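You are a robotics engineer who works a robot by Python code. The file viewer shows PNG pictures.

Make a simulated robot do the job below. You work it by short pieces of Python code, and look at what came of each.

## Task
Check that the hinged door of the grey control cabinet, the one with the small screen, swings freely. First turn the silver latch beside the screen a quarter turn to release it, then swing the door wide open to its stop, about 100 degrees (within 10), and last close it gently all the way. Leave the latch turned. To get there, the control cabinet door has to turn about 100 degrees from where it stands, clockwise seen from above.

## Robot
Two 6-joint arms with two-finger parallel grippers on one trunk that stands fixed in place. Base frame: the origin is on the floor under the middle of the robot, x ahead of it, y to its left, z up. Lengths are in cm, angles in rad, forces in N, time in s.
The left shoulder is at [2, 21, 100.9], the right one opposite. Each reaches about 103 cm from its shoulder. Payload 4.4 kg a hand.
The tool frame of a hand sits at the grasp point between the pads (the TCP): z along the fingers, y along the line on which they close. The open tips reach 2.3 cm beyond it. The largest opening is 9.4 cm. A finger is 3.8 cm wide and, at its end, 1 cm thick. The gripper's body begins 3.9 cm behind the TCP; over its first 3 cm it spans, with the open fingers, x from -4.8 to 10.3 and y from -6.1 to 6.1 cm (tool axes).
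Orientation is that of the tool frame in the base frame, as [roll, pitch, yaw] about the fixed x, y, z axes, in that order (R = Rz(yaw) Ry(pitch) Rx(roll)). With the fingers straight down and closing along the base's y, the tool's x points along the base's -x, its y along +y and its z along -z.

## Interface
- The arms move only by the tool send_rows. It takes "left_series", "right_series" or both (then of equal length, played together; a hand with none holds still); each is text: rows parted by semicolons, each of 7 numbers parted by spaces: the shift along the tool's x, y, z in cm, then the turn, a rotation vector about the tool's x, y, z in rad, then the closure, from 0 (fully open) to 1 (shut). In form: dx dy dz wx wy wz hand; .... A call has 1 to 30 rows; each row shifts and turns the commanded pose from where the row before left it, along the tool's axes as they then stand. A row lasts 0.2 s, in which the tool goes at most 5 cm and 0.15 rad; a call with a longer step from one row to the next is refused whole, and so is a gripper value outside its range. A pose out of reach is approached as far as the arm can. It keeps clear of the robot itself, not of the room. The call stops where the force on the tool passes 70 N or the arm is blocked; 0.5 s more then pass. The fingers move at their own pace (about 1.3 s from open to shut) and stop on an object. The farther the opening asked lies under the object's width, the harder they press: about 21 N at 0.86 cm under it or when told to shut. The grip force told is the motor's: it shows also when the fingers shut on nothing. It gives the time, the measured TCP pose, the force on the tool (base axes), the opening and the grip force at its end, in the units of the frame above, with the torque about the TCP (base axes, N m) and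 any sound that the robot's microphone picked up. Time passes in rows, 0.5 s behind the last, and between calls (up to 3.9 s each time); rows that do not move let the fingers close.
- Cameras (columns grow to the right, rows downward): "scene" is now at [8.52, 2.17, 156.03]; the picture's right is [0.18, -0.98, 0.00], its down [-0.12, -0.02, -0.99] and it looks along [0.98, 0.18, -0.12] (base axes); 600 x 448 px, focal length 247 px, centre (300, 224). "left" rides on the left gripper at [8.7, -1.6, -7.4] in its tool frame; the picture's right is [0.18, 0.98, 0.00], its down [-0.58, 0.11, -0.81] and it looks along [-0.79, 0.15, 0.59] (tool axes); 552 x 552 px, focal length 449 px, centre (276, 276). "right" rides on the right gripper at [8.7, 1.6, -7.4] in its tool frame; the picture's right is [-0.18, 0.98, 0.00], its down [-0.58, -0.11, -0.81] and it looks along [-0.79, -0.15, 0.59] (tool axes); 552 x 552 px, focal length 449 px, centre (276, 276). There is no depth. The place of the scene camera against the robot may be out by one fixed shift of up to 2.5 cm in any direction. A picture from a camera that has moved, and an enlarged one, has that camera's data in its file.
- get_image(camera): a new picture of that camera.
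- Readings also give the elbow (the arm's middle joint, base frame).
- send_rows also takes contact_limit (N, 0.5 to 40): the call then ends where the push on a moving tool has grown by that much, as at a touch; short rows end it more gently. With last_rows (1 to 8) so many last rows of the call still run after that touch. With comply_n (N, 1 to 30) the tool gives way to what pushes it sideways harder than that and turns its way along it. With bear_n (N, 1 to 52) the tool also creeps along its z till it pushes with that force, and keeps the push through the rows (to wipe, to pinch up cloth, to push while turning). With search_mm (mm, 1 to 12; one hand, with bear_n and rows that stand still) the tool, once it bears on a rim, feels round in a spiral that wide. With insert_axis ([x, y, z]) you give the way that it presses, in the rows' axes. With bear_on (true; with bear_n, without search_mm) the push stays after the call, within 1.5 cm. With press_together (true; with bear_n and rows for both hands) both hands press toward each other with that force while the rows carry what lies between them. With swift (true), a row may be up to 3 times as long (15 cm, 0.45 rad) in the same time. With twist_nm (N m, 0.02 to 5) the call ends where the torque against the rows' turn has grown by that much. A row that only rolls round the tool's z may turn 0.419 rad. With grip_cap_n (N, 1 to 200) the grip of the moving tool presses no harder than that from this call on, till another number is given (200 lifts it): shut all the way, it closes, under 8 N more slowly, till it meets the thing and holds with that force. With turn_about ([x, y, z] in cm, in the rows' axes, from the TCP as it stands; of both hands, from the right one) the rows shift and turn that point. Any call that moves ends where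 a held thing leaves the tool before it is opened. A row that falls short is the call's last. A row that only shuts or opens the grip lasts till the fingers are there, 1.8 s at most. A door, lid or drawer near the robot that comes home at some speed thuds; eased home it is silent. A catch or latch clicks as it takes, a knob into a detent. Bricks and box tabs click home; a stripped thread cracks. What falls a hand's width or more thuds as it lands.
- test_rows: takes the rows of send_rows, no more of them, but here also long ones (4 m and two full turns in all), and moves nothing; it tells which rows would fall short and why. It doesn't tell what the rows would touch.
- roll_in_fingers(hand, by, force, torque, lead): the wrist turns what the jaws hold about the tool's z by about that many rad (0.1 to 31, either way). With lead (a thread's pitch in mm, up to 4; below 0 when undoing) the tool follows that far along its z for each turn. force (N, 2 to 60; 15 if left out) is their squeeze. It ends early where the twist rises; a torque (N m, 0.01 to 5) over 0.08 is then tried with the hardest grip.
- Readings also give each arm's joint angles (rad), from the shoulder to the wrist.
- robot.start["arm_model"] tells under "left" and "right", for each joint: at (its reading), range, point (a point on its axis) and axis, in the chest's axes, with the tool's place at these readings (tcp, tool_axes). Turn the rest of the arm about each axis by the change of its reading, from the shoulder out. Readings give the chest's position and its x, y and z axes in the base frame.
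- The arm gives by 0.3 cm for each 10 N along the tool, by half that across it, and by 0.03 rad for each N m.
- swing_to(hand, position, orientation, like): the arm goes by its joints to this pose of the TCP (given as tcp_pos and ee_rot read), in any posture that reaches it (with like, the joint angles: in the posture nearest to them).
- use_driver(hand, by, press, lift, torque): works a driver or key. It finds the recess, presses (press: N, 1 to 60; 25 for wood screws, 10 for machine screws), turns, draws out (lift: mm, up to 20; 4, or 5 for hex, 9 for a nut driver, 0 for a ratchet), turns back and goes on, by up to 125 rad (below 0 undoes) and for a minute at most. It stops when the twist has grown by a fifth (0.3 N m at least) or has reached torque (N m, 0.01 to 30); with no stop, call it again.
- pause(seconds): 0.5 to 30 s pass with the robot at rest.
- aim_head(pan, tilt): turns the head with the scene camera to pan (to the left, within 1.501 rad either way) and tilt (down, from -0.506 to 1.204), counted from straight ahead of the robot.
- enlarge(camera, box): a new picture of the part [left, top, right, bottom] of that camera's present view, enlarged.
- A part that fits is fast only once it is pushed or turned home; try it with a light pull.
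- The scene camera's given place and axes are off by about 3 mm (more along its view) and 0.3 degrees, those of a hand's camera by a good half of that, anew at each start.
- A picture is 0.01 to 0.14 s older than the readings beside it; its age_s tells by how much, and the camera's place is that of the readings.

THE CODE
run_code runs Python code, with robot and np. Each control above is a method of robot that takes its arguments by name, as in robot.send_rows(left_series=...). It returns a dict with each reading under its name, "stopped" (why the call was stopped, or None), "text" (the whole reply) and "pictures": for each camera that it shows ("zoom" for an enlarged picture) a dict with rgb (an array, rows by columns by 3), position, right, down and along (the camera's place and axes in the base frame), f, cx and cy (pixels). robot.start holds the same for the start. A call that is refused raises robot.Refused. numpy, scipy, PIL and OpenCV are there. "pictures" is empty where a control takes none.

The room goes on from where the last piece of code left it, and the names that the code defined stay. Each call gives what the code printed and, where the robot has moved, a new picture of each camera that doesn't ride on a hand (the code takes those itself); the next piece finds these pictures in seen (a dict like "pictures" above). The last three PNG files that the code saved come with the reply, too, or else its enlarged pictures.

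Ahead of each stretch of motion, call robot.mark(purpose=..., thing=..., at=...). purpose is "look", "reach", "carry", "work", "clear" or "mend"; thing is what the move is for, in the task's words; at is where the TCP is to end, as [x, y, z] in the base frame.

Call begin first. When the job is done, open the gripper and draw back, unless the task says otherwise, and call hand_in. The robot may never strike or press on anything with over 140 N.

Request:
begin()

```text
The code runs in /workdir/runs/start0.
time: 0.0
left_tcp_pos: [58.13, 21.02, 126.42]
left_ee_rot: [-3.141, -0.001, 3.141]
left_contact_force: [-0.1, 0.5, 0.2]
left_moment: [-0.02, 0.01, 0.02]
left_gripper_width: 9.41
left_gripper_force: 0.0
left_joint angles: [-0.374, 0.354, 0.0, 1.435, -0.326, 1.491, 0.422]
left_elbow: [20.59, 28.71, 143.07]
right_tcp_pos: [58.05, -21.04, 126.33]
right_ee_rot: [3.141, 0.0, 3.14]
right_contact_force: [-0.1, -0.5, -0.4]
right_moment: [-0.01, 0.0, 0.0]
right_gripper_width: 9.38
right_gripper_force: 0.0
right_joint angles: [-0.374, 0.354, 0.0, 1.435, -0.326, 1.489, 0.422]
right_elbow: [20.63, -28.75, 143.35]
chest position: [0.07, 0.03, 100.86]
chest axes: [[1.0, 0.0, 0.0], [0.0, 1.0, 0.0], [0.0, 0.0, 1.0]]
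head pan, tilt: [0.187, 0.124]
at 0 s; pictures: scene
```

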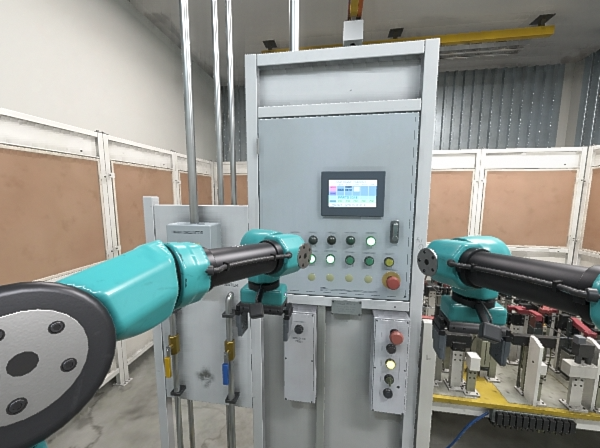

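```python
import json
print({k:(v if k not in ('pictures',) else None) for k,v in robot.start.items()})
from PIL import Image
def sv(p,name): Image.fromarray(np.asarray(p['rgb']).astype(np.uint8)).save(name)
s0=robot.start['pictures']['scene']
print({k:v for k,v in s0.items() if k!='rgb'})
z1=robot.enlarge(camera='scene',box=[240,90,450,330])
z2=robot.enlarge(camera='scene',box=[360,195,435,270])
print(z1['text'])
print({k:v for k,v in z2['pictures']['zoom'].items() if k!='rgb'})
```

```text
{'stopped': None, 'text': 'time: 0.0\nleft_tcp_pos: [58.13, 21.02, 126.42]\nleft_ee_rot: [-3.141, -0.001, 3.141]\nleft_contact_force: [-0.1, 0.5, 0.2]\nleft_moment: [-0.02, 0.01, 0.02]\nleft_gripper_width: 9.41\nleft_gripper_force: 0.0\nleft_joint angles: [-0.374, 0.354, 0.0, 1.435, -0.326, 1.491, 0.422]\nleft_elbow: [20.59, 28.71, 143.07]\nright_tcp_pos: [58.05, -21.04, 126.33]\nright_ee_rot: [3.141, 0.0, 3.14]\nright_contact_force: [-0.1, -0.5, -0.4]\nright_moment: [-0.01, 0.0, 0.0]\nright_gripper_width: 9.38\nright_gripper_force: 0.0\nright_joint angles: [-0.374, 0.354, 0.0, 1.435, -0.326, 1.489, 0.422]\nright_elbow: [20.63, -28.75, 143.35]\nchest position: [0.07, 0.03, 100.86]\nchest axes: [[1.0, 0.0, 0.0], [0.0, 1.0, 0.0], [0.0, 0.0, 1.0]]\nhead pan, tilt: [0.187, 0.124]', 'time': 0.0, 'left_tcp_pos': [58.13, 21.02, 126.42], 'left_ee_rot': [-3.141, -0.001, 3.141], 'left_contact_force': [-0.1, 0.5, 0.2], 'left_moment': [-0.02, 0.01, 0.02], 'left_gripper_width': 9.41, 'left_gripper_force': 0.0, 'left_joint angles': [-0.374, 0.354, 0.0, 1.435, -0.326, 1.491, 0.422], 'left_elbow': [20.59, 28.71, 143.07], 'right_tcp_pos': [58.05, -21.04, 126.33], 'right_ee_rot': [3.141, 0.0, 3.14], 'right_contact_force': [-0.1, -0.5, -0.4], 'right_moment': [-0.01, 0.0, 0.0], 'right_gripper_width': 9.38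, 'right_gripper_force': 0.0, 'right_joint angles': [-0.374, 0.354, 0.0, 1.435, -0.326, 1.489, 0.422], 'right_elbow': [20.63, -28.75, 143.35], 'chest position': [0.07, 0.03, 100.86], 'chest axes': [[1.0, 0.0, 0.0], [0.0, 1.0, 0.0], [0.0, 0.0, 1.0]], 'head pan, tilt': [0.187, 0.124], 'pictures': None, 'arm_model': {'left': {'at': [-0.3742, 0.35465, 0.0, 1.43414, -0.32568, 1.48999, 0.42307], 'range': [[-2.25147, 2.25147], [-1.46608, 2.05949], [0.0, 0.0], [0.03491, 2.56563], [-2.86234, 2.86234], [-2.00713, 2.00713], [-3.00197, 3.00197]], 'point': [[2.0, 14.84, -16.77], [2.0, 20.96, 0.0], [6.53, 23.8, 12.97], [20.69, 28.62, 42.37], [32.29, 24.83, 45.29], [58.08, 20.96, 43.25], [58.08, 20.96, 36.25]], 'axis': [[0.0, 0.3429, 0.9394], [0.3655, 0.8744, -0.3192], [0.0, 0.0, 0.0], [0.3655, 0.8744, -0.3192], [-0.9088, 0.4094, 0.0808], [0.4107, 0.9118, -0.0002], [0.0001, 0.0002, 1.0]], 'slides': [False, False, False, False, False, False, False], 'tcp': [58.08, 20.96, 25.55], 'tool_axes': [[-1.0, 0.0002, 0.0001], [0.0002, 1.0, -0.0002], [-0.0001, -0.0002, -1.0]]}, 'right': {'at': [-0.37367, 0.35465, 0.0, 1.43518, -0.32585, 1.48807, 0.42272], 'range': [[-2.25147, 2.25147], [-1.46608, 2.05949], [0.0, 0.0], [0.03491, 2.56563], [-2.86234, 2.86234], [-2.00713, 2.00713], [-3.00197, 3.00197]], 'point': [[2.0, -14.84, -16.77], [2.0, -20.96, 0.0], [6.54, -23.8, 12.97], [20.7, -28.62, 42.37], [32.3, -24.84, 45.27], [58.09, -20.97, 43.2], [58.09, -20.97, 36.2]], 'axis': [[0.0, 0.3429, -0.9394], [-0.3651, 0.8745, 0.3192], [0.0, 0.0, 0.0], [-0.3651, 0.8745, 0.3192], [0.9087, 0.4093, -0.082], [-0.4106, 0.9118, 0.0002], [0.0005, 0.0004, -1.0]], 'slides': [False, False, False, False, False, False, False], 'tcp': [58.1, -20.96, 25.5], 'tool_axes': [[-1.0, -0.0005, -0.0005], [-0.0005, 1.0, 0.0004], [0.0005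, 0.0004, -1.0]]}}}
{'position': array([  8.52,   2.17, 156.03]), 'right': array([ 0.1849, -0.9827,  0.    ]), 'down': array([-0.1216, -0.0229, -0.9923]), 'along': array([ 0.9752,  0.1835, -0.1237]), 'f': 246.9, 'cx': 300.0, 'cy': 224.0, 'age_s': 0.067}
1.87 times; it has an f, cx and cy of its own
{'position': array([  8.52,   2.17, 156.03]), 'right': array([ 0.1849, -0.9827,  0.    ]), 'down': array([-0.1216, -0.0229, -0.9923]), 'along': array([ 0.9752,  0.1835, -0.1237]), 'f': 1474.5, 'cx': -282.4, 'cy': 173.2, 'age_s': 0.067}
at 0 s; pictures: 002_zoom.png, 003_zoom.png
```

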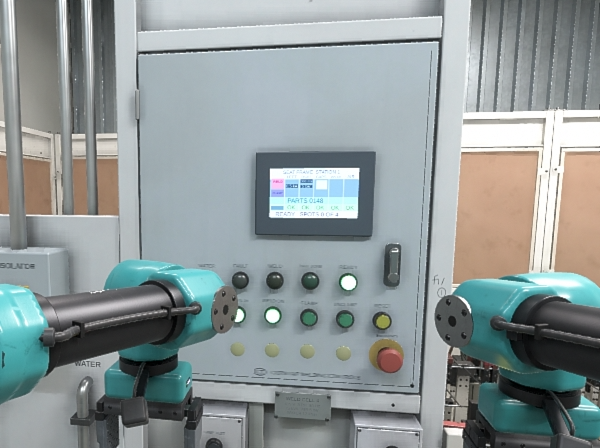

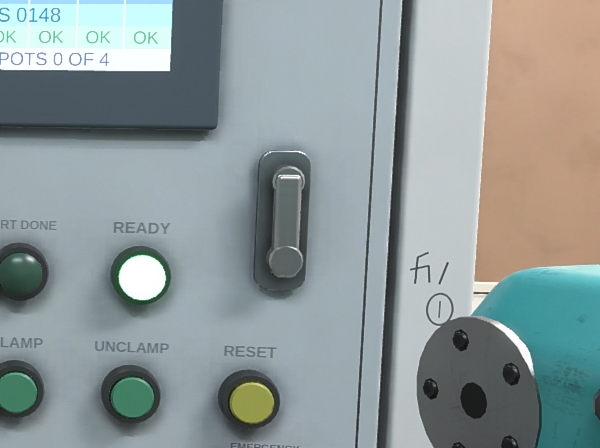

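```python
l0=robot.get_image(camera='left')['pictures']['left']; r0=robot.get_image(camera='right')['pictures']['right']
sv(l0,'l0.png'); sv(r0,'r0.png')
for p in (l0,r0): print({k:v for k,v in p.items() if k!='rgb'})
z3=robot.enlarge(camera='scene',box=[378,214,412,250])['pictures']['zoom']; sv(z3,'z3.png')
print({k:v for k,v in z3.items() if k!='rgb'})
```

```text
{'position': array([ 49.47,  19.48, 133.91]), 'right': array([-1.829e-01,  9.831e-01, -1.000e-04]), 'down': array([0.5823, 0.1083, 0.8057]), 'along': array([ 0.7922,  0.1473, -0.5923]), 'f': 449.1, 'cx': 276.0, 'cy': 276.0, 'age_s': 0.063}
{'position': array([ 49.42, -19.3 , 133.87]), 'right': array([1.837e-01, 9.830e-01, 3.000e-04]), 'down': array([ 0.5804, -0.1088,  0.8071]), 'along': array([ 0.7933, -0.1481, -0.5906]), 'f': 449.1, 'cx': 276.0, 'cy': 276.0, 'age_s': 0.093}
{'position': array([  8.52,   2.17, 156.03]), 'right': array([ 0.1849, -0.9827,  0.    ]), 'down': array([-0.1216, -0.0229, -0.9923]), 'along': array([ 0.9752,  0.1835, -0.1237]), 'f': 3071.9, 'cx': -882.2, 'cy': 124.4, 'age_s': 0.067}
at 0 s; pictures: l0.png, r0.png, z3.png
```

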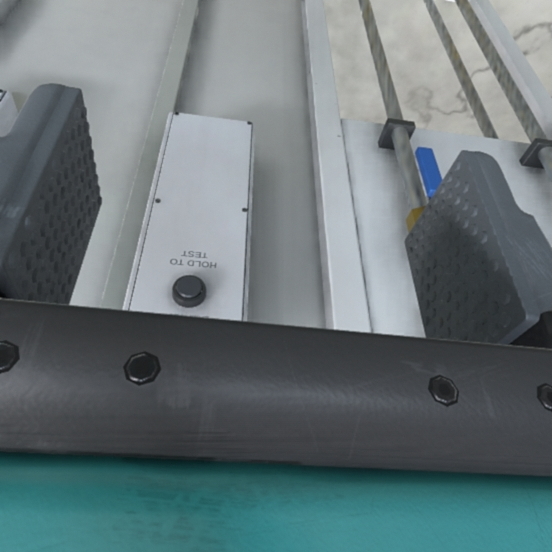

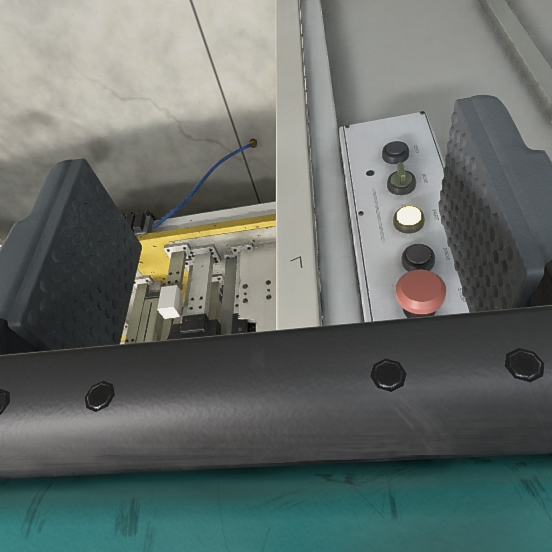

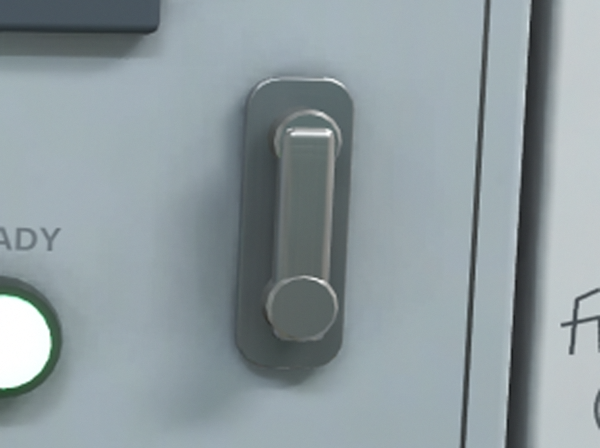

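```python
def ray(p,u,v):
    d=p['along']+p['right']*(u-p['cx'])/p['f']+p['down']*(v-p['cy'])/p['f']
    return np.array(p['position'],float), d/np.linalg.norm(d)
def tri(*rs):
    A=np.zeros((3,3));b=np.zeros(3)
    for o,d in rs:
        M=np.eye(3)-np.outer(d,d);A+=M;b+=M@o
    x=np.linalg.solve(A,b)
    return x,[round(float(np.linalg.norm(np.cross(x-o,d))),2) for o,d in rs]
def proj(p,X):
    d=np.array(X)-p['position'];z=d@p['along']
    return np.array([p['cx']+p['f']*(d@p['right'])/z,p['cy']+p['f']*(d@p['down'])/z])
def zoom(cam,box,name):
    z=robot.enlarge(camera=cam,box=box)['pictures']['zoom']; sv(z,name); return z
za=zoom('scene',[350,300,450,420],'za.png')
zb=zoom('scene',[250,295,350,415],'zb.png')
zc=zoom('right',[320,100,500,330],'zc.png')
```

```text
at 0 s; pictures: za.png, zb.png, zc.png
```

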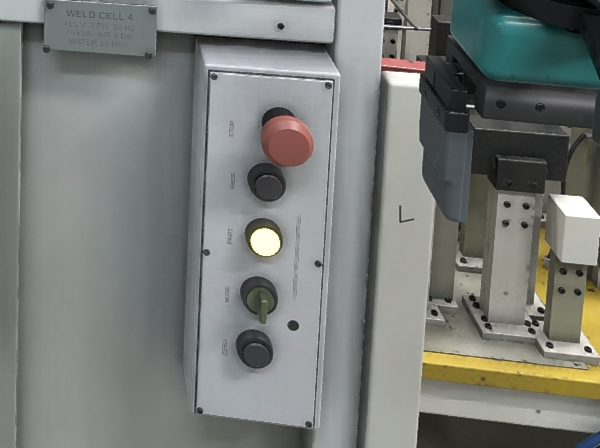

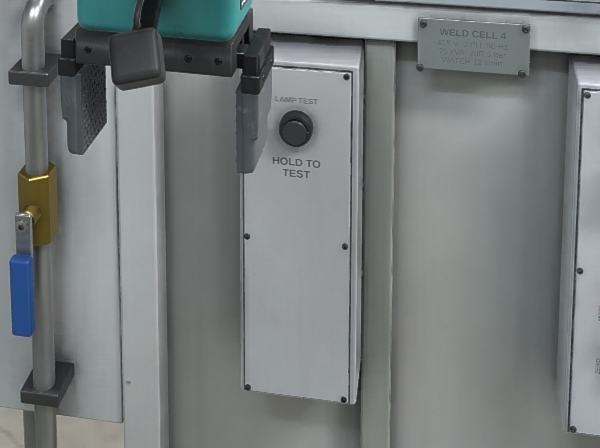

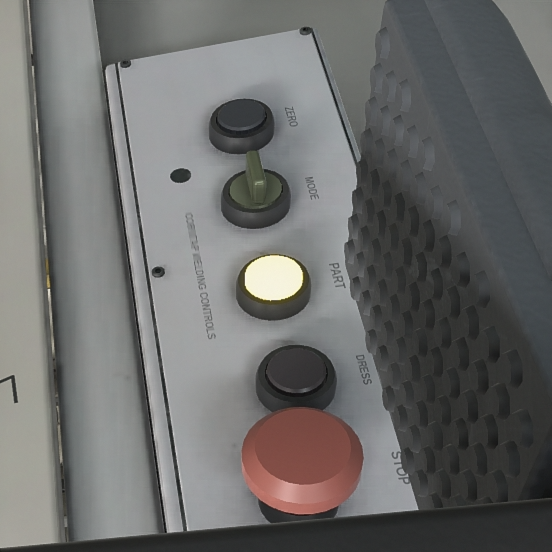

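```python
for nm,a,c in [('scr BR',(308.5,424.5),(126,64)),('scr BL',(199.5,410.5),(305,31)),('hole',(293,325.5),(180.5,175.5)),('scr MR',(318,263.5),(158,271)),('lamp',(265,241.5),(274,277)),('stop',(289,145),(303,446)),('L',(399.5,221),(13,376))]:
    print(nm,*tri(ray(za,*a),ray(zc,*c)))
for nm,a,c in [('BR',(344,399.5),(176.5,114)),('BL',(247,387),(249,123)),('ML',(247,236.5),(244.5,210)),('MR',(345,246.5),(158,201)),('btn',(294,132),(189,287))]:
    print(nm,*tri(ray(zb,*a),ray(l0,*c)))
zd=zoom('scene',[240,100,320,160],'zd.png')
ze=zoom('scene',[360,90,440,150],'ze.png')
zf=zoom('scene',[350,260,430,320],'zf.png')
```

```text
scr BR [ 84.51536276 -16.87663333  85.85845582] [0.1, 0.1]
scr BL [84.33358302 -7.85069802 85.73244214] [0.08, 0.08]
hole [ 84.31889083 -15.18338825  95.06949037] [0.06, 0.06]
scr MR [ 84.0570193  -16.8546401  101.18629706] [0.02, 0.02]
lamp [ 83.06346302 -12.39214562 103.281041  ] [0.01, 0.01]
stop [ 80.32385104 -13.3169814  113.52707704] [0.1, 0.1]
L [ 85.83324915 -23.5056622  104.62275211] [0.01, 0.01]
BR [85.37577264 12.85367637 83.59479241] [0.49, 0.49]
BL [84.45110464 22.00140059 84.27629146] [0.51, 0.51]
ML [86.08653502 22.26022138 98.26378378] [0.53, 0.53]
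MR [86.49586402 12.86752419 98.20069249] [0.43, 0.43]
btn [ 86.94303777  17.60329781 108.77980843] [0.3, 0.3]
at 0 s; pictures: zd.png, ze.png, zf.png
```

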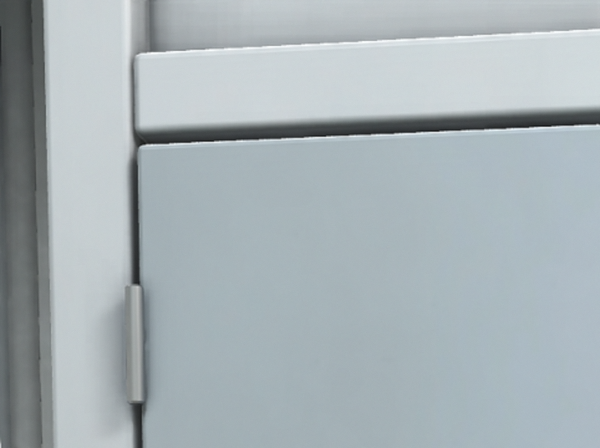

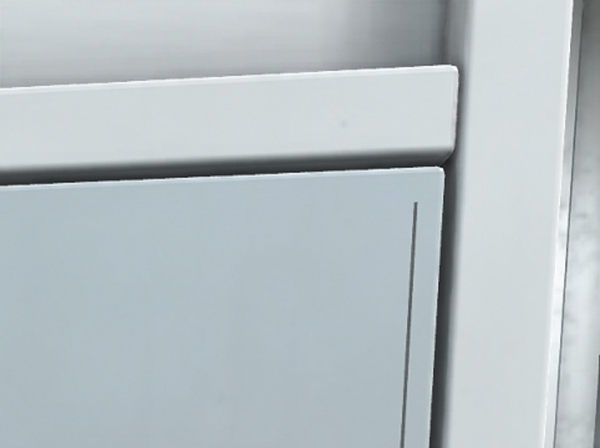

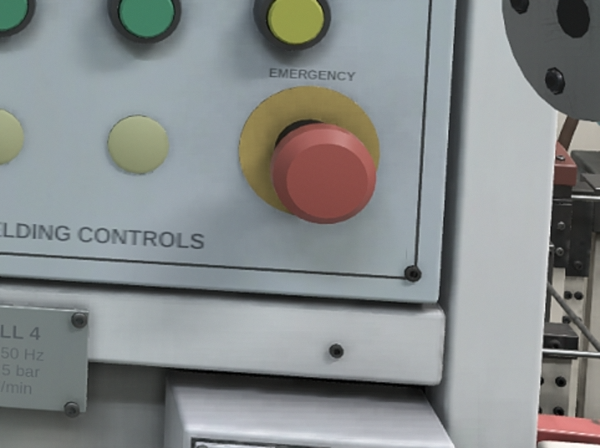

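```python
def hit(r,n,c):
    o,d=r; t=(c-o@n)/(d@n); return o+t*d
ez=np.array([0,0,1.]); ex=np.array([1.,0,0])
TL=ray(zd,139,146); TR=ray(ze,444,167); BR=ray(zf,438,303)
for X in (82,84,85,86):
    print(X,[np.round(hit(r,ex,X),2) for r in (TL,TR,BR)])
a=hit(TL,ez,180);b=hit(TR,ez,180);print(a,b,np.degrees(np.arctan2((a-b)[0],(a-b)[1])))
# top rail
a=hit(ray(zd,138,54),ez,184);b=hit(ray(ze,457,66),ez,184);print(a,b,np.degrees(np.arctan2((a-b)[0],(a-b)[1])))
for X in (84,85):
  for nm,uv in [('plate top',(301,77)),('plate bot',(288,368)),('plateL',(240,220)),('plateR',(349,220)),('hub',(308,142)),('knob',(303,308))]:
    print(nm,np.round(hit(ray(z3,*uv),ex,X),2))
print('hinge',hit(ray(zd,134,345),ex,84.5))
zg=zoom('scene',[405,225,535,375],'zg.png')
zh=zoom('scene',[215,215,325,350],'zh.png')
for nm,P in [('rw',[58.09,-20.94,144.06]),('rt',[58.05,-21.04,126.33])]: print(nm,proj(zg,P))
for nm,P in [('lw',[58.15,20.99,144.1]),('lt',[58.13,21.02,126.42])]: print(nm,proj(zh,P))
print(proj(zg,r0['position']),proj(zh,l0['position']))
```

```text
82 [array([ 82.  ,  28.64, 177.89]), array([ 82.  , -16.28, 177.36]), array([ 82.  , -16.26, 124.9 ])]
84 [array([ 84.  ,  29.36, 178.49]), array([ 84.  , -16.78, 177.94]), array([ 84.  , -16.76, 124.06])]
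85 [array([ 85.  ,  29.72, 178.78]), array([ 85.  , -17.03, 178.23]), array([ 85.  , -17.01, 123.63])]
86 [array([ 86.  ,  30.08, 179.08]), array([ 86.  , -17.28, 178.53]), array([ 86.  , -17.26, 123.21])]
[ 89.08630943  31.19378291 180.        ] [ 91.07936948 -18.55530921 180.        ] -2.294170407107186
[ 89.54475157  31.32056863 184.        ] [ 91.63734368 -18.96638291 184.        ] -2.3828758344756893
plate top [ 84.   -11.85 148.23]
plate bot [ 84.   -11.87 141.28]
plateL [ 84.   -10.63 144.8 ]
plateR [ 84.   -13.07 144.87]
hub [ 84.   -12.07 146.69]
knob [ 84.   -12.14 142.74]
plate top [ 85.   -12.03 148.12]
plate bot [ 85.   -12.05 141.09]
plateL [ 85.   -10.8  144.65]
plateR [ 85.   -13.27 144.72]
hub [ 85.   -12.26 146.57]
knob [ 85.   -12.33 142.56]
hinge [ 84.5         29.93651698 170.65878047]
rw [307.91215024 100.19036806]
rt [286.23694433 367.5307083 ]
lw [256.46490239 112.42392366]
lt [261.57927326 368.16586856]
[338.52148129 330.66000128] [230.94511534 326.04154254]
at 0 s; pictures: zg.png, zh.png
```

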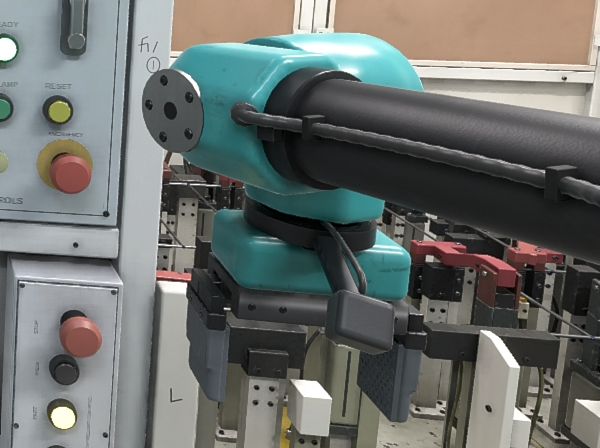

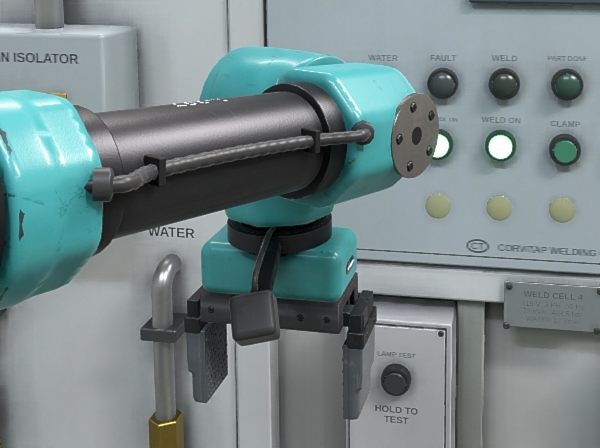

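```python
zi=zoom('scene',[425,305,520,372],'zi.png')
zj=zoom('scene',[228,292,300,346],'zj.png')
```

```text
at 0 s; pictures: zi.png, zj.png
```

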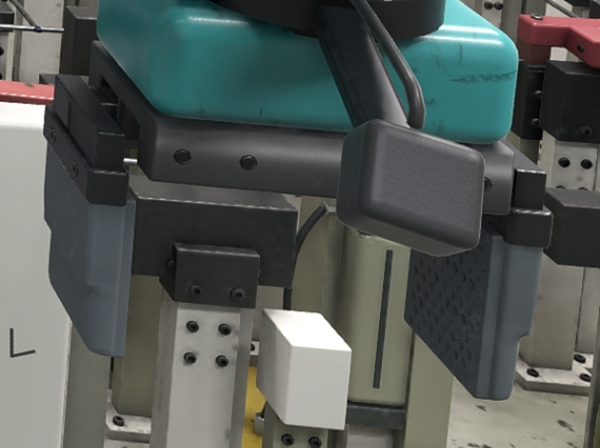

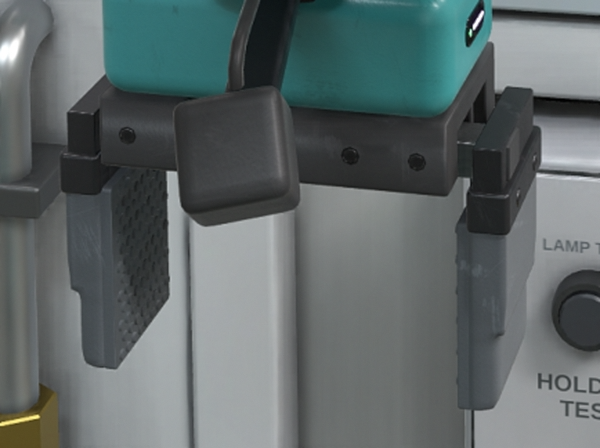

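```python
from scipy.optimize import least_squares
from scipy.spatial.transform import Rotation as Rot
def Rm(rpy): return Rot.from_euler('xyz',rpy).as_matrix()
st=robot.start
PL,RL=np.array(st['left_tcp_pos']),Rm(st['left_ee_rot']); PR,RR=np.array(st['right_tcp_pos']),Rm(st['right_ee_rot'])
def adj(p,t,w):
    q=dict(p); R=Rot.from_rotvec(w).as_matrix(); q['position']=np.array(p['position'])+t
    for k in('right','down','along'): q[k]=R@p[k]
    return q
pr=[((308.5,424.5),(126,64)),((199.5,410.5),(305,31)),((293,325.5),(180.5,175.5)),((318,263.5),(158,271)),((265,241.5),(274,277)),((289,145),(303,446)),((399.5,221),(13,376))]
pl=[((344,399.5),(176.5,114)),((247,387),(249,123)),((247,236.5),(244.5,210)),((345,246.5),(158,201))]
def res(x,show=False):
    t,w=x[:3],x[3:6]; sx,sz,a,b=x[6:10]; wl,wr=x[10:13],x[13:16]; tl,tr=x[16:19],x[19:22]
    r=[]
    S=lambda P,R,y:P+R@np.array([sx,y,sz])
    L0=adj(l0,tl,wl);R0=adj(r0,tr,wr)
    for y,uv in[(a,(182,157)),(b,(248,162.5)),(-a,(485,184))]: r+=list((proj(adj(zi,t,w),S(PR,RR,y))-uv)/2)
    for y,uv in[(a,(127,135)),(-b,(350,156)),(-a,(417,162))]: r+=list((proj(adj(zj,t,w),S(PL,RL,y))-uv)/2)
    for y,uv in[(a,(524,364)),(b,(388,375)),(-b,(99,396))]: r+=list((proj(R0,S(PR,RR,y))-uv)/3)
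    for y,uv in[(-b,(142,367)),(b,(443,390)),(-a,(1,356))]: r+=list((proj(L0,S(PL,RL,y))-uv)/3)
    Q=[];U=[]
    for A,B in pr:
        c1,c2=adj(za,t,w),adj(zc,tr,wr);X,_=tri(ray(c1,*A),ray(c2,*B));Q.append(X);r+=list((proj(c1,X)-A)/1)
    for A,B in pl:
        c1=adj(zb,t,w);X,_=tri(ray(c1,*A),ray(L0,*B));U.append(X);r+=list((proj(c1,X)-A)/1)
    r+=[(Q[0][0]-Q[3][0])/.2,(Q[0][1]-Q[3][1])/.1,(Q[0][2]-Q[1][2])/.2,(U[0][0]-U[3][0])/.3,(U[1][0]-U[2][0])/.3,(U[0][2]-U[1][2])/.3,(U[2][2]-U[3][2])/.3]
    r+=list(t/1.5)+list(w/.004)+list(wl/.003)+list(wr/.003)+list(tl/.15)+list(tr/.15)
    if show: print(np.round(Q,2),np.round(U,2))
    return np.array(r)
x0=np.zeros(22);x0[6:10]=[4.5,-5.5,4,2]
f=least_squares(res,x0);print(np.round(f.x,4),f.cost);print(np.round(res(f.x,True),1))
ST,SW=f.x[:3],f.x[3:6]
sc=lambda p:adj(p,ST,SW)
TL=ray(sc(zd),139,146); TR=ray(sc(ze),444,167); BR=ray(sc(zf),438,303)
for X in (82,84,85,86):
    print(X,[np.round(hit(r,ex,X),2) for r in (TL,TR,BR,ray(sc(z3),308,142))])
a=hit(TL,ez,180);b=hit(TR,ez,180);print(a,b,np.degrees(np.arctan2((a-b)[0],(a-b)[1])))
```

```text
[-1.2951e+00  1.1484e+00  2.0130e-01  4.0000e-04 -1.9000e-03 -1.7000e-03
  2.6777e+00 -4.9070e+00  3.9688e+00  2.1896e+00  2.2000e-03  1.0000e-03
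  4.0000e-04  3.0000e-04  1.0000e-04 -4.0000e-04  1.1560e-01  9.5700e-02
  3.4300e-02 -1.0230e-01 -1.3000e-02 -3.6600e-02] 4.356800147496627
[[ 86.38 -16.68  83.27]
 [ 86.05  -7.24  83.31]
 [ 86.33 -14.92  92.76]
 [ 86.25 -16.7   99.01]
 [ 85.04 -11.98 101.36]
 [ 82.26 -12.94 112.07]
 [ 88.73 -23.86 102.2 ]] [[84.66 13.54 84.06]
 [84.07 22.69 84.36]
 [84.36 22.7  99.51]
 [84.72 13.56 99.47]]
[ 0.1 -0.1  0.1  0.2 -0.2  0.3 -0.4  0.2  0.2 -0.3  0.  -0.3  0.   0.
  0.1 -0.3 -0.2 -0.1  0.1  0.1 -0.3 -0.1  0.1  0.3  0.   0.  -0.  -0.
 -0.1 -0.1  0.   0.1 -0.1 -0.1  0.   0.4  0.2  0.3  0.3 -0.3  0.7 -0.4
  0.2 -0.2  0.1 -0.2  0.6  0.1 -0.2 -0.2 -1.  -1.   0.1 -0.9  0.8  0.1
  0.1 -0.5 -0.4  0.7  0.3  0.1  0.1  0.  -0.1  0.8  0.6  0.2 -0.7 -0.1
 -0.2]
82 [array([ 82.  ,  30.12, 178.63]), array([ 82.  , -15.61, 178.1 ]), array([ 82.  , -15.54, 124.7 ]), array([ 82.  , -10.92, 147.12])]
84 [array([ 84.  ,  30.83, 179.23]), array([ 84.  , -16.12, 178.68]), array([ 84.  , -16.05, 123.86]), array([ 84.  , -11.3 , 146.87])]
85 [array([ 85.  ,  31.19, 179.53]), array([ 85.  , -16.37, 178.97]), array([ 85.  , -16.3 , 123.44]), array([ 85.  , -11.49, 146.75])]
86 [array([ 86.  ,  31.55, 179.83]), array([ 86.  , -16.62, 179.27]), array([ 86.  , -16.55, 123.01]), array([ 86.  , -11.68, 146.63])]
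[ 86.56995002  31.75405217 180.        ] [ 88.50986431 -17.25726443 180.        ] -2.266637987708934
at 0 s; pictures: none, as the robot has not moved
```

```python
AM=robot.start['arm_model'];CH=np.array(robot.start['chest position'])
def fk(side,q,pts=False):
    m=AM[side];R=np.eye(3);t=np.zeros(3);P=[]
    for i in range(7):
        p=np.array(m['point'][i]);a=np.array(m['axis'][i]);P.append(R@p+t+CH)
        if np.linalg.norm(a)<.5: continue
        Ri=Rot.from_rotvec(a/np.linalg.norm(a)*(q[i]-m['at'][i])).as_matrix()
        t=R@(p-Ri@p)+t;R=R@Ri
    T=R@np.array(m['tcp'])+t+CH;A=R@np.array(m['tool_axes']).T
    return (T,A,P) if pts else (T,A)
IDX=[0,1,3,4,5,6]
def ik(side,P,R,q0):
    rg=np.array(AM[side]['range'])[IDX]
    def full(x):
        q=np.zeros(7);q[IDX]=x;return q
    def r(x):
        T,A=fk(side,full(x));return np.r_[T-P,30*Rot.from_matrix(A@R.T).as_rotvec()]
    f=least_squares(r,np.clip(np.array(q0)[IDX],rg[:,0]+1e-4,rg[:,1]-1e-4),bounds=(rg[:,0],rg[:,1]))
    return full(f.x),np.linalg.norm(f.fun)
Rz=lambda a:Rot.from_rotvec([0,0,a]).as_matrix();Ry=lambda a:Rot.from_rotvec([0,a,0]).as_matrix();Rx=lambda a:Rot.from_rotvec([a,0,0]).as_matrix()
d2r=np.pi/180
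Rcamdown=np.array([[0,0,-1],[0,1,0],[1,0,0.]]).T
Rcamup=np.array([[0,0,1],[0,-1,0],[1,0,0.]]).T
def sols(side,P,R,n=40):
    rg=np.array(AM[side]['range']);out=[];rs=np.random.RandomState(0)
    for i in range(n):
        q,e=ik(side,P,R,rs.uniform(rg[:,0],rg[:,1]))
        if e<.05 and not any(np.abs(q-o).max()<.05 for o in out): out.append(q)
    return out
yaw0=2.5*d2r;H=np.array([85,31.8,0]);HUB=np.array([87.3,-11.9,146.5])
def pose(Rg,lean,lat,door,off=np.array([-3.,0,-2])):
    D=Rz(yaw0);L=Rx(lat)
    P=HUB+D@L@off;R=D@L@Ry(-lean)@Rg
    return H+Rz(-door)@(P-H),Rz(-door)@R
for nm,Rg in(('down',Rcamdown),('up',Rcamup)):
  for lean in(0,15):
    P,R=pose(Rg,lean*d2r,0,0)
    for q in sols('left',P,R,25):
        print(nm,lean,np.round(q,2),np.round(fk('left',q,True)[2][3]))
```

```text
down 0 [-0.62  1.01  0.    0.63 -1.7   0.66  1.37] [ 36.   6. 129.]
down 15 [-0.62  1.04  0.    0.32  1.42 -0.55 -1.92] [ 37.   5. 128.]
down 15 [-0.55  0.97  0.    0.79 -2.3   0.67  1.92] [ 37.   9. 130.]
up 0 [-0.62  1.01  0.    0.63 -1.7   0.66 -1.77] [ 36.   6. 129.]
up 0 [-0.65  1.24  0.    0.13 -1.35  0.71 -2.22] [ 38.  -1. 121.]
up 15 [-0.55  0.97  0.    0.79 -2.3   0.67 -1.22] [ 37.   9. 130.]
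up 15 [-0.62  1.04  0.    0.32  1.42 -0.55  1.22] [ 37.   5. 128.]
at 0 s; pictures: none, as the robot has not moved
```

```python
for nm,Rg,q00 in(('down',Rcamdown,[-0.62,1.01,0,.63,-1.7,.66,1.37]),('up',Rcamup,[-0.62,1.01,0,.63,-1.7,.66,-1.77])):
  for lean in (0,):
    for sg in(1,-1):
        q=np.array(q00);print(nm,lean,'latch',sg)
        for lat,door in [(0,0),(30,0),(60,0),(90,0)]+[(90,d) for d in range(5,110,5)]:
            P,R=pose(Rg,lean*d2r,sg*lat*d2r,door*d2r);q,e=ik('left',P,R,q)
            pts=fk('left',q,True)[2]
            if door%10==0 or door>100: print('  ',lat,door,np.round(q,2),round(e,2),np.round(P),'el',np.round(pts[3]),'wr',np.round(pts[5]))
```

```text
down 0 latch 1
   0 0 [-0.62  1.01  0.    0.63 -1.7   0.66  1.37] 0.0 [ 84. -12. 144.] el [ 36.   6. 129.] wr [ 67. -13. 144.]
   30 0 [-0.6   0.98  0.    0.68 -1.72  0.65  0.87] 0.0 [ 84. -11. 145.] el [ 36.   7. 130.] wr [ 67. -12. 145.]
   60 0 [-0.6   0.98  0.    0.67 -1.7   0.65  0.32] 0.0 [ 84. -10. 146.] el [ 36.   7. 130.] wr [ 67. -11. 145.]
   90 0 [-0.61  1.    0.    0.59 -1.63  0.65 -0.29] 0.0 [ 84. -10. 146.] el [ 36.   6. 129.] wr [ 67. -11. 146.]
   90 10 [-0.59  0.68  0.    1.19 -2.02  0.52  0.18] 0.0 [ 77.  -9. 146.] el [ 29.  16. 139.] wr [ 59.  -7. 146.]
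   90 20 [-0.55  0.48  0.    1.46 -2.33  0.37  0.49] 0.0 [ 70.  -7. 146.] el [ 23.  22. 143.] wr [ 53.  -2. 146.]
   90 30 [-0.49  0.31  0.    1.59 -2.86  0.17  0.99] 0.45 [ 63.  -4. 146.] el [ 18.  28. 144.] wr [ 48.   4. 147.]
   90 40 [-0.49  0.15  0.    1.7  -2.86  0.03  0.98] 4.79 [ 58.   0. 146.] el [ 12.  32. 145.] wr [ 42.   8. 149.]
   90 50 [-0.51 -0.    0.    1.97 -1.14 -0.31 -0.77] 0.0 [ 52.   6. 146.] el [  6.  35. 145.] wr [ 40.  19. 146.]
   90 60 [-0.27 -0.1   0.    2.02 -1.61 -0.67 -0.39] 0.0 [ 48.  12. 146.] el [  2.  37. 145.] wr [ 39.  26. 146.]
   90 70 [-0.04 -0.13  0.    1.97 -1.79 -1.07 -0.28] 0.0 [ 45.  18. 146.] el [  0.  37. 145.] wr [ 39.  35. 146.]
   90 80 [ 0.18 -0.1   0.    1.86 -1.9  -1.46 -0.25] 0.0 [ 44.  25. 146.] el [  2.  37. 145.] wr [ 40.  43. 146.]
   90 90 [ 0.35 -0.    0.    1.69 -1.97 -1.81 -0.24] 0.0 [ 43.  33. 146.] el [  6.  38. 144.] wr [ 42.  50. 146.]
   90 100 [ 0.44  0.1   0.    1.52 -1.99 -2.01 -0.22] 3.06 [ 44.  40. 146.] el [ 10.  40. 143.] wr [ 45.  56. 146.]
   90 105 [ 0.45  0.14  0.    1.47 -1.98 -2.01 -0.21] 7.01 [ 45.  43. 146.] el [ 12.  41. 142.] wr [ 47.  57. 146.]
down 0 latch -1
   0 0 [-0.62  1.01  0.    0.63 -1.7   0.66  1.37] 0.0 [ 84. -12. 144.] el [ 36.   6. 129.] wr [ 67. -13. 144.]
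   30 0 [-0.63  1.08  0.    0.49 -1.6   0.68  1.77] 0.0 [ 84. -13. 145.] el [ 37.   3. 127.] wr [ 67. -14. 145.]
   60 0 [-0.65  1.13  0.    0.38 -1.53  0.68  2.2 ] 0.54 [ 84. -14. 146.] el [ 37.   2. 125.] wr [ 66. -14. 145.]
   90 0 [-0.65  1.12  0.    0.38 -1.53  0.68  2.72] 1.13 [ 84. -14. 146.] el [ 37.   2. 126.] wr [ 66. -14. 146.]
   90 10 [-0.73  1.21  0.    0.03 -1.06  0.76  2.2 ] 4.45 [ 76. -13. 146.] el [ 36.  -3. 123.] wr [ 62. -13. 150.]
   90 20 [-0.77  1.11  0.    0.03 -0.76  0.86  1.92] 10.78 [ 69. -11. 146.] el [ 33.  -2. 127.] wr [ 58. -10. 155.]
   90 30 [-0.78  0.98  0.    0.03 -0.42  1.02  1.63] 16.2 [ 62.  -8. 146.] el [ 31.   2. 132.] wr [ 56.  -4. 161.]
   90 40 [-0.73  0.84  0.    0.03 -0.09  1.24  1.37] 20.29 [ 55.  -3. 146.] el [ 30.   7. 136.] wr [ 54.   5. 166.]
   90 50 [-0.63  0.72  0.    0.03  0.23  1.47  1.19] 22.82 [ 50.   3. 146.] el [ 29.  14. 138.] wr [ 52.  16. 168.]
   90 60 [-0.46  0.61  0.    0.03  0.54  1.69  1.06] 23.73 [ 45.   9. 146.] el [ 29.  21. 139.] wr [ 52.  27. 169.]
   90 70 [-0.24  0.54  0.    0.03  0.88  1.89  0.99] 23.01 [ 42.  17. 146.] el [ 29.  28. 139.] wr [ 51.  37. 168.]
   90 80 [ 0.04 -0.15  0.    1.57  1.2   1.44  0.13] 0.0 [ 40.  24. 146.] el [ -1.  37. 145.] wr [ 36.  42. 147.]
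   90 90 [ 0.26 -0.06  0.    1.4   1.27  1.84  0.14] 0.0 [ 39.  32. 146.] el [  3.  37. 145.] wr [ 38.  50. 147.]
   90 100 [0.36 0.04 0.   1.24 1.31 2.01 0.17] 4.7 [ 40.  40. 146.] el [  8.  39. 144.] wr [ 41.  55. 146.]
   90 105 [0.38 0.08 0.   1.19 1.32 2.01 0.18] 8.92 [ 41.  44. 146.] el [  9.  40. 143.] wr [ 42.  57. 146.]
up 0 latch 1
   0 0 [-0.62  1.01  0.    0.63 -1.7   0.66 -1.77] 0.0 [ 84. -12. 144.] el [ 36.   6. 129.] wr [ 67. -13. 144.]
   30 0 [-0.6   0.98  0.    0.68 -1.72  0.65 -2.27] 0.0 [ 84. -11. 145.] el [ 36.   7. 130.] wr [ 67. -12. 145.]
   60 0 [-0.6   0.98  0.    0.67 -1.7   0.65 -2.82] 0.0 [ 84. -10. 146.] el [ 36.   7. 130.] wr [ 67. -11. 146.]
   90 0 [-0.57  0.87  0.    0.91 -1.99  0.63 -3.  ] 3.05 [ 84. -10. 146.] el [ 34.  11. 133.] wr [ 65. -10. 144.]
   90 10 [-0.59  0.68  0.    1.19 -2.02  0.52 -2.96] 0.0 [ 77.  -9. 146.] el [ 29.  16. 139.] wr [ 59.  -7. 147.]
   90 20 [-0.55  0.48  0.    1.46 -2.33  0.37 -2.65] 0.0 [ 70.  -7. 146.] el [ 23.  22. 143.] wr [ 53.  -2. 147.]
   90 30 [-0.49  0.31  0.    1.59 -2.86  0.17 -2.15] 0.45 [ 63.  -4. 146.] el [ 18.  28. 144.] wr [ 48.   4. 147.]
   90 40 [-0.49  0.15  0.    1.7  -2.86  0.03 -2.16] 4.79 [ 58.   0. 146.] el [ 12.  32. 145.] wr [ 42.   8. 149.]
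   90 50 [-0.42  0.01  0.    1.83 -2.04 -0.33 -3.  ] 5.57 [ 52.   6. 146.] el [  6.  35. 145.] wr [ 40.  18. 152.]
   90 60 [-0.26 -0.09  0.    1.85 -2.06 -0.67 -3.  ] 6.31 [ 48.  12. 146.] el [  2.  37. 145.] wr [ 38.  26. 152.]
   90 70 [-0.07 -0.12  0.    1.8  -2.05 -1.05 -3.  ] 7.31 [ 45.  18. 146.] el [  1.  37. 145.] wr [ 38.  34. 153.]
   90 80 [ 0.13 -0.07  0.    1.67 -2.03 -1.45 -3.  ] 8.29 [ 44.  25. 146.] el [  3.  37. 145.] wr [ 40.  42. 153.]
   90 90 [ 0.3   0.05  0.    1.47 -1.97 -1.84 -3.  ] 8.52 [ 43.  33. 146.] el [  8.  39. 144.] wr [ 44.  51. 153.]
   90 100 [ 0.38  0.17  0.    1.31 -1.91 -2.01 -3.  ] 8.35 [ 44.  40. 146.] el [ 13.  41. 142.] wr [ 47.  56. 151.]
   90 105 [ 0.41  0.21  0.    1.27 -1.87 -2.01 -3.  ] 10.17 [ 45.  43. 146.] el [ 15.  41. 141.] wr [ 48.  58. 151.]
up 0 latch -1
   0 0 [-0.62  1.01  0.    0.63 -1.7   0.66 -1.77] 0.0 [ 84. -12. 144.] el [ 36.   6. 129.] wr [ 67. -13. 144.]
   30 0 [-0.63  1.08  0.    0.49 -1.6   0.68 -1.37] 0.0 [ 84. -13. 145.] el [ 37.   3. 127.] wr [ 67. -14. 145.]
   60 0 [-0.65  1.13  0.    0.38 -1.53  0.68 -0.94] 0.53 [ 84. -14. 146.] el [ 37.   2. 125.] wr [ 66. -14. 145.]
   90 0 [-0.65  1.12  0.    0.38 -1.53  0.68 -0.43] 1.13 [ 84. -14. 146.] el [ 37.   2. 126.] wr [ 66. -14. 146.]
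   90 10 [-0.73  1.21  0.    0.03 -1.06  0.76 -0.94] 4.45 [ 76. -13. 146.] el [ 36.  -3. 123.] wr [ 62. -13. 150.]
   90 20 [-0.77  1.11  0.    0.03 -0.76  0.86 -1.22] 10.78 [ 69. -11. 146.] el [ 33.  -2. 127.] wr [ 58. -10. 155.]
   90 30 [-0.78  0.98  0.    0.03 -0.42  1.02 -1.51] 16.21 [ 62.  -8. 146.] el [ 31.   2. 132.] wr [ 56.  -4. 161.]
   90 40 [-0.73  0.84  0.    0.03 -0.09  1.24 -1.77] 20.29 [ 55.  -3. 146.] el [ 30.   7. 136.] wr [ 54.   5. 166.]
   90 50 [-0.63  0.72  0.    0.03  0.23  1.47 -1.96] 22.82 [ 50.   3. 146.] el [ 29.  14. 138.] wr [ 52.  16. 168.]
   90 60 [-0.46  0.61  0.    0.03  0.54  1.69 -2.08] 23.73 [ 45.   9. 146.] el [ 29.  21. 139.] wr [ 52.  27. 169.]
   90 70 [-0.24  0.54  0.    0.03  0.88  1.89 -2.15] 23.01 [ 42.  17. 146.] el [ 29.  28. 139.] wr [ 51.  37. 168.]
   90 80 [ 0.04 -0.15  0.    1.57  1.2   1.44 -3.  ] 0.19 [ 40.  24. 146.] el [ -1.  37. 145.] wr [ 36.  42. 147.]
   90 90 [ 0.26 -0.06  0.    1.39  1.27  1.84 -3.  ] 0.07 [ 39.  32. 146.] el [  3.  37. 145.] wr [ 38.  50. 147.]
   90 100 [ 0.36  0.04  0.    1.24  1.31  2.01 -2.97] 4.7 [ 40.  40. 146.] el [  8.  39. 144.] wr [ 41.  55. 146.]
   90 105 [ 0.38  0.08  0.    1.19  1.32  2.01 -2.96] 8.92 [ 41.  44. 146.] el [  9.  40. 143.] wr [ 42.  57. 146.]
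at 0 s; pictures: none, as the robot has not moved
```

```python
def jac(side,q):
    T,A=fk(side,q);J=np.zeros((6,6))
    for k,i in enumerate(IDX):
        q2=np.array(q,float);q2[i]+=1e-5;T2,A2=fk(side,q2)
        J[:3,k]=(T2-T)/1e-5/30;J[3:,k]=Rot.from_matrix(A2@A.T).as_rotvec()/1e-5
    return J
def track(q,seq,Rg,off,verbose=False):
    worst=0;smin=9;Q=[q]
    for i,(lean,lat,door) in enumerate(seq):
        P,R=pose(Rg,lean*d2r,lat*d2r,door*d2r,off);q,e=ik('left',P,R,q);Q.append(q)
        J=jac('left',q);s=np.linalg.svd(J)[1][-1];smin=min(s,smin)
        if verbose and i%2==0: print('  ',round(lean),lat,door,np.round(q,2),round(e,2),round(s,3),np.sign(np.linalg.det(J)))
        if e>.2 or np.abs(Q[-1]-Q[-2]).max()>.7: return 'fail at',(round(lean),lat,door),np.round(q,2)
    Q=np.array(Q);return 'ok',round(smin,3),np.round(Q.min(0),2),np.round(Q.max(0),2),round(np.abs(np.diff(Q,axis=0)).max(),2)
off=np.array([-2.8,0,-2.])
for nm,Rg in(('down',Rcamdown),('up',Rcamup)):
  for lean in(15,25):
    P,R=pose(Rg,lean*d2r,0,0,off)
    for q in sols('left',P,R,40):
        print(nm,lean,np.round(q,2))
        for sg in(1,-1):
            l1=sg*lean;l2=-sg*15
            seq=[(lean+(l1-lean)*a/90,sg*a,0) for a in range(0,91,15)]+[(l1+(l2-l1)*d/100,sg*90,d) for d in np.arange(2.5,103,2.5)]
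            print('    ',sg,*track(q,seq,Rg,off))
```

```text
down 15 [-0.62  1.05  0.    0.29  1.44 -0.55 -1.94]
     1 fail at (15, 60, 0) [-0.56  0.87  0.    0.58  1.57 -0.33 -3.  ]
     -1 fail at (10, -15, 0) [-0.61  1.16  0.    0.03  1.77 -0.63 -2.05]
down 15 [-0.54  0.98  0.    0.77 -2.3   0.66  1.92]
     1 fail at (8, 90, np.float64(22.5)) [-0.48  0.43  0.    1.41 -2.86  0.11  0.98]
     -1 fail at (0, -45, 0) [-0.64  1.13  0.    0.38 -1.53  0.68  1.94]
down 25 [-0.64  1.05  0.    0.4   0.96 -0.58 -1.49]
     1 fail at (25, 60, 0) [-0.52  0.87  0.    0.58  1.57 -0.13 -3.  ]
     -1 fail at (8, -30, 0) [-0.62  1.15  0.    0.03  1.79 -0.68 -1.81]
down 25 [-0.51  1.    0.    0.76 -2.59  0.72  2.15]
     1 fail at (25, 45, 0) [-0.44  0.89  0.    0.81 -2.86  0.34  1.68]
     -1 fail at (0, -45, 0) [-0.64  1.13  0.    0.38 -1.53  0.68  1.94]
up 15 [-0.54  0.98  0.    0.77 -2.3   0.66 -1.23]
     1 fail at (15, 90, 0) [-0.52  0.84  0.    0.91 -2.01  0.32 -3.  ]
     -1 fail at (0, -45, 0) [-0.64  1.13  0.    0.38 -1.53  0.68 -1.2 ]
up 15 [-0.62  1.05  0.    0.29  1.44 -0.55  1.2 ]
     1 fail at (8, 90, np.float64(25.0)) [-0.48  0.4   0.    1.36  2.84  0.02 -1.58]
     -1 fail at (10, -15, 0) [-0.61  1.16  0.    0.03  1.77 -0.63  1.1 ]
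up 25 [-0.51  1.    0.    0.76 -2.59  0.72 -0.99]
     1 fail at (25, 45, 0) [-0.44  0.89  0.    0.81 -2.86  0.34 -1.46]
     -1 fail at (0, -45, 0) [-0.64  1.13  0.    0.38 -1.53  0.68 -1.2 ]
up 25 [-0.64  1.05  0.    0.4   0.96 -0.58  1.65]
     1 fail at (25, 60, 0) [-0.47  0.9   0.    0.53  2.22 -0.09 -0.51]
     -1 fail at (8, -30, 0) [-0.62  1.15  0.    0.03  1.79 -0.68  1.33]
at 0 s; pictures: none, as the robot has not moved
```

```python
def rv(a,t):
    K=np.array([[0,-a[2],a[1]],[a[2],0,-a[0]],[-a[1],a[0],0]]);return np.eye(3)+np.sin(t)*K+(1-np.cos(t))*K@K
MOD={s:(np.array(AM[s]['point'])[IDX],np.array([np.array(a)/np.linalg.norm(a) for a in np.array(AM[s]['axis'])[IDX]]),np.array(AM[s]['at'])[IDX],np.array(AM[s]['tcp']),Rot.from_matrix(np.array(AM[s]['tool_axes']).T).as_matrix(),np.array(AM[s]['range'])[IDX]) for s in AM}
def fk6(side,x):
    p,a,at,tcp,A,rg=MOD[side];R=np.eye(3);t=np.zeros(3);P=np.zeros((6,3));X=np.zeros((6,3))
    for i in range(6):
        P[i]=R@p[i]+t+CH;X[i]=R@a[i];Ri=rv(a[i],x[i]-at[i]);t=R@(p[i]-Ri@p[i])+t;R=R@Ri
    T=R@tcp+t+CH
    return T,R@A,P,np.vstack([np.cross(X,T-P).T/30,X.T])
def logR(R): return Rot.from_matrix(R).as_rotvec()
def ik6(side,P,R,x,n=40):
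    x=np.array(x,float);rg=MOD[side][5]
    for k in range(n):
        T,A,_,J=fk6(side,x);e=np.r_[(P-T)/30,logR(R@A.T)]
        if np.linalg.norm(e)<1e-5: break
        dx=J.T@np.linalg.solve(J@J.T+1e-5*np.eye(6),e);m=np.abs(dx).max()
        x=np.clip(x+dx*min(1,.15/m),rg[:,0],rg[:,1])
    return x,30*np.linalg.norm(e),np.linalg.svd(J)[1][-1]
def pose2(yw,pt,lat,door,r=2.,out=2.8):
    # yw,pt: heading and rise of the fingers against the door normal (deg); pivot = the pinch point near the tips
    D=Rz(yaw0);L=Rx(lat*d2r)
    z=np.array([np.cos(pt*d2r)*np.cos(yw*d2r),np.cos(pt*d2r)*np.sin(yw*d2r),np.sin(pt*d2r)])
    ax=np.cross(ex,z);n=np.linalg.norm(ax);S=rv(ax/n,np.arcsin(n)) if n>1e-9 else np.eye(3)
    R=D@S@L@Rcamdown;P=HUB+D@L@np.array([-(out-1.3),0,-r])-1.3*R[:,2]
    return H+Rz(-door*d2r)@(P-H),Rz(-door*d2r)@R
for sg in(1,-1):
    x=np.array([-0.54,0.98,0.77,-2.3,0.66,1.92]);print('latch',sg)
    seq=[(-10,5-5*a/90,sg*a,0) for a in range(0,91,15)]+[(np.interp(d,[0,30,100],[-10,-10,12]),np.interp(d,[0,25,100],[0,-14,-14]),sg*90,d) for d in np.arange(2.5,106,2.5)]
    for i,s_ in enumerate(seq):
        x,e,sm=ik6('left',*pose2(*s_),x)
        if i%2==0: print(np.round(s_),np.round(x,2),round(e,2),round(sm,3))
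```

```text
latch 1
[-10.   5.   0.   0.] [-0.54  0.92  0.83 -2.05  0.44  1.72] 0.0 0.15
[-10.   3.  30.   0.] [-0.54  0.9   0.84 -1.97  0.44  1.13] 0.0 0.144
[-10.   2.  60.   0.] [-0.55  0.9   0.82 -1.84  0.44  0.48] 0.0 0.129
[-10.   0.  90.   0.] [-0.57  0.92  0.74 -1.65  0.45 -0.24] 0.0 0.105
[-10.  -3.  90.   5.] [-0.57  0.77  0.99 -1.72  0.39 -0.13] 0.0 0.132
[-10.  -6.  90.  10.] [-0.58  0.66  1.16 -1.7   0.32 -0.13] 0.0 0.121
[-10.  -8.  90.  15.] [-0.6   0.56  1.29 -1.58  0.26 -0.24] 0.0 0.1
[-10. -11.  90.  20.] [-0.63  0.48  1.39 -1.3   0.23 -0.51] 0.0 0.08
[-10. -14.  90.  25.] [-0.67  0.4   1.42 -0.83  0.26 -0.98] 0.0 0.092
[-10. -14.  90.  30.] [-0.68  0.33  1.46 -0.47  0.26 -1.34] 0.0 0.106
[ -8. -14.  90.  35.] [-0.68  0.26  1.5  -0.23  0.29 -1.6 ] 0.0 0.13
[ -7. -14.  90.  40.] [-0.67  0.18  1.52  0.01  0.34 -1.85] 0.0 0.161
[ -5. -14.  90.  45.] [-0.64  0.12  1.54  0.21  0.41 -2.06] 0.0 0.193
[ -4. -14.  90.  50.] [-0.6   0.06  1.56  0.37  0.5  -2.24] 0.0 0.227
[ -2. -14.  90.  55.] [-0.54  0.    1.56  0.5   0.61 -2.38] 0.0 0.264
[ -1. -14.  90.  60.] [-0.47 -0.04  1.56  0.61  0.73 -2.51] 0.0 0.303
[  1. -14.  90.  65.] [-0.39 -0.08  1.55  0.7   0.87 -2.61] 0.0 0.347
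[  3. -14.  90.  70.] [-0.29 -0.1   1.53  0.77  1.02 -2.7 ] 0.0 0.394
[  4. -14.  90.  75.] [-0.18 -0.11  1.49  0.84  1.18 -2.77] 0.0 0.445
[  6. -14.  90.  80.] [-0.07 -0.1   1.43  0.89  1.35 -2.84] 0.0 0.499
[  7. -14.  90.  85.] [ 0.04 -0.07  1.36  0.94  1.51 -2.89] 0.0 0.53
[  9. -14.  90.  90.] [ 0.14 -0.03  1.28  0.99  1.67 -2.92] 0.0 0.516
[ 10. -14.  90.  95.] [ 0.23  0.03  1.17  1.03  1.83 -2.94] 0.0 0.489
[ 12. -14.  90. 100.] [ 0.31  0.1   1.05  1.08  1.97 -2.95] 0.0 0.444
[ 12. -14.  90. 105.] [ 0.38  0.2   0.87  1.15  2.01 -2.91] 4.81 0.375
latch -1
[-10.   5.   0.   0.] [-0.54  0.92  0.83 -2.05  0.44  1.72] 0.0 0.15
[-10.   3. -30.   0.] [-0.57  0.95  0.76 -1.89  0.45  2.09] 0.0 0.126
[-10.   2. -60.   0.] [-0.6   1.    0.65 -1.67  0.47  2.39] 0.0 0.087
[-10.   0. -90.   0.] [-0.65  1.15  0.26 -1.22  0.55  2.41] 0.31 0.006
[-10.  -3. -90.   5.] [-0.7   2.06  0.03 -0.68  2.01  0.73] 112.0 0.138
[-10.  -6. -90.  10.] [-0.51  2.06  0.03  0.23  2.01  0.38] 115.95 0.062
[-10.  -8. -90.  15.] [-0.65  0.6   1.26 -1.58  0.31  2.92] 0.0 0.117
[-10. -11. -90.  20.] [-0.67  0.51  1.38 -1.4   0.27  2.75] 0.0 0.097
[-10. -14. -90.  25.] [-0.71  0.42  1.45 -1.05  0.26  2.4 ] 0.0 0.092
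[-10. -14. -90.  30.] [-0.72  0.33  1.53 -0.78  0.23  2.13] 0.0 0.082
[ -8. -14. -90.  35.] [-0.74  0.25  1.58 -0.52  0.23  1.87] 0.0 0.093
[ -7. -14. -90.  40.] [-0.74  0.17  1.61 -0.23  0.27  1.56] 0.0 0.121
[ -5. -14. -90.  45.] [-0.73  0.1   1.63  0.02  0.34  1.29] 0.0 0.154
[ -4. -14. -90.  50.] [-0.7   0.02  1.65  0.23  0.42  1.07] 0.0 0.188
[ -2. -14. -90.  55.] [-0.64 -0.04  1.65  0.39  0.53  0.89] 0.0 0.223
[ -1. -14. -90.  60.] [-0.57 -0.1   1.65  0.52  0.65  0.74] 0.0 0.261
[  1. -14. -90.  65.] [-0.48 -0.14  1.64  0.64  0.79  0.61] 0.0 0.303
[  3. -14. -90.  70.] [-0.37 -0.17  1.62  0.73  0.96  0.5 ] 0.0 0.348
[  4. -14. -90.  75.] [-0.24 -0.19  1.58  0.81  1.13  0.41] 0.0 0.398
[  6. -14. -90.  80.] [-0.11 -0.18  1.52  0.88  1.32  0.32] 0.0 0.452
[  7. -14. -90.  85.] [ 0.03 -0.16  1.45  0.94  1.5   0.26] 0.0 0.512
[  9. -14. -90.  90.] [ 0.15 -0.11  1.37  0.99  1.68  0.21] 0.0 0.543
[ 10. -14. -90.  95.] [ 0.26 -0.05  1.26  1.03  1.85  0.18] 0.0 0.52
[ 12. -14. -90. 100.] [0.35 0.02 1.14 1.08 2.   0.17] 0.0 0.476
[ 12. -14. -90. 105.] [0.43 0.13 0.96 1.16 2.01 0.2 ] 6.08 0.41
at 0 s; pictures: none, as the robot has not moved
```

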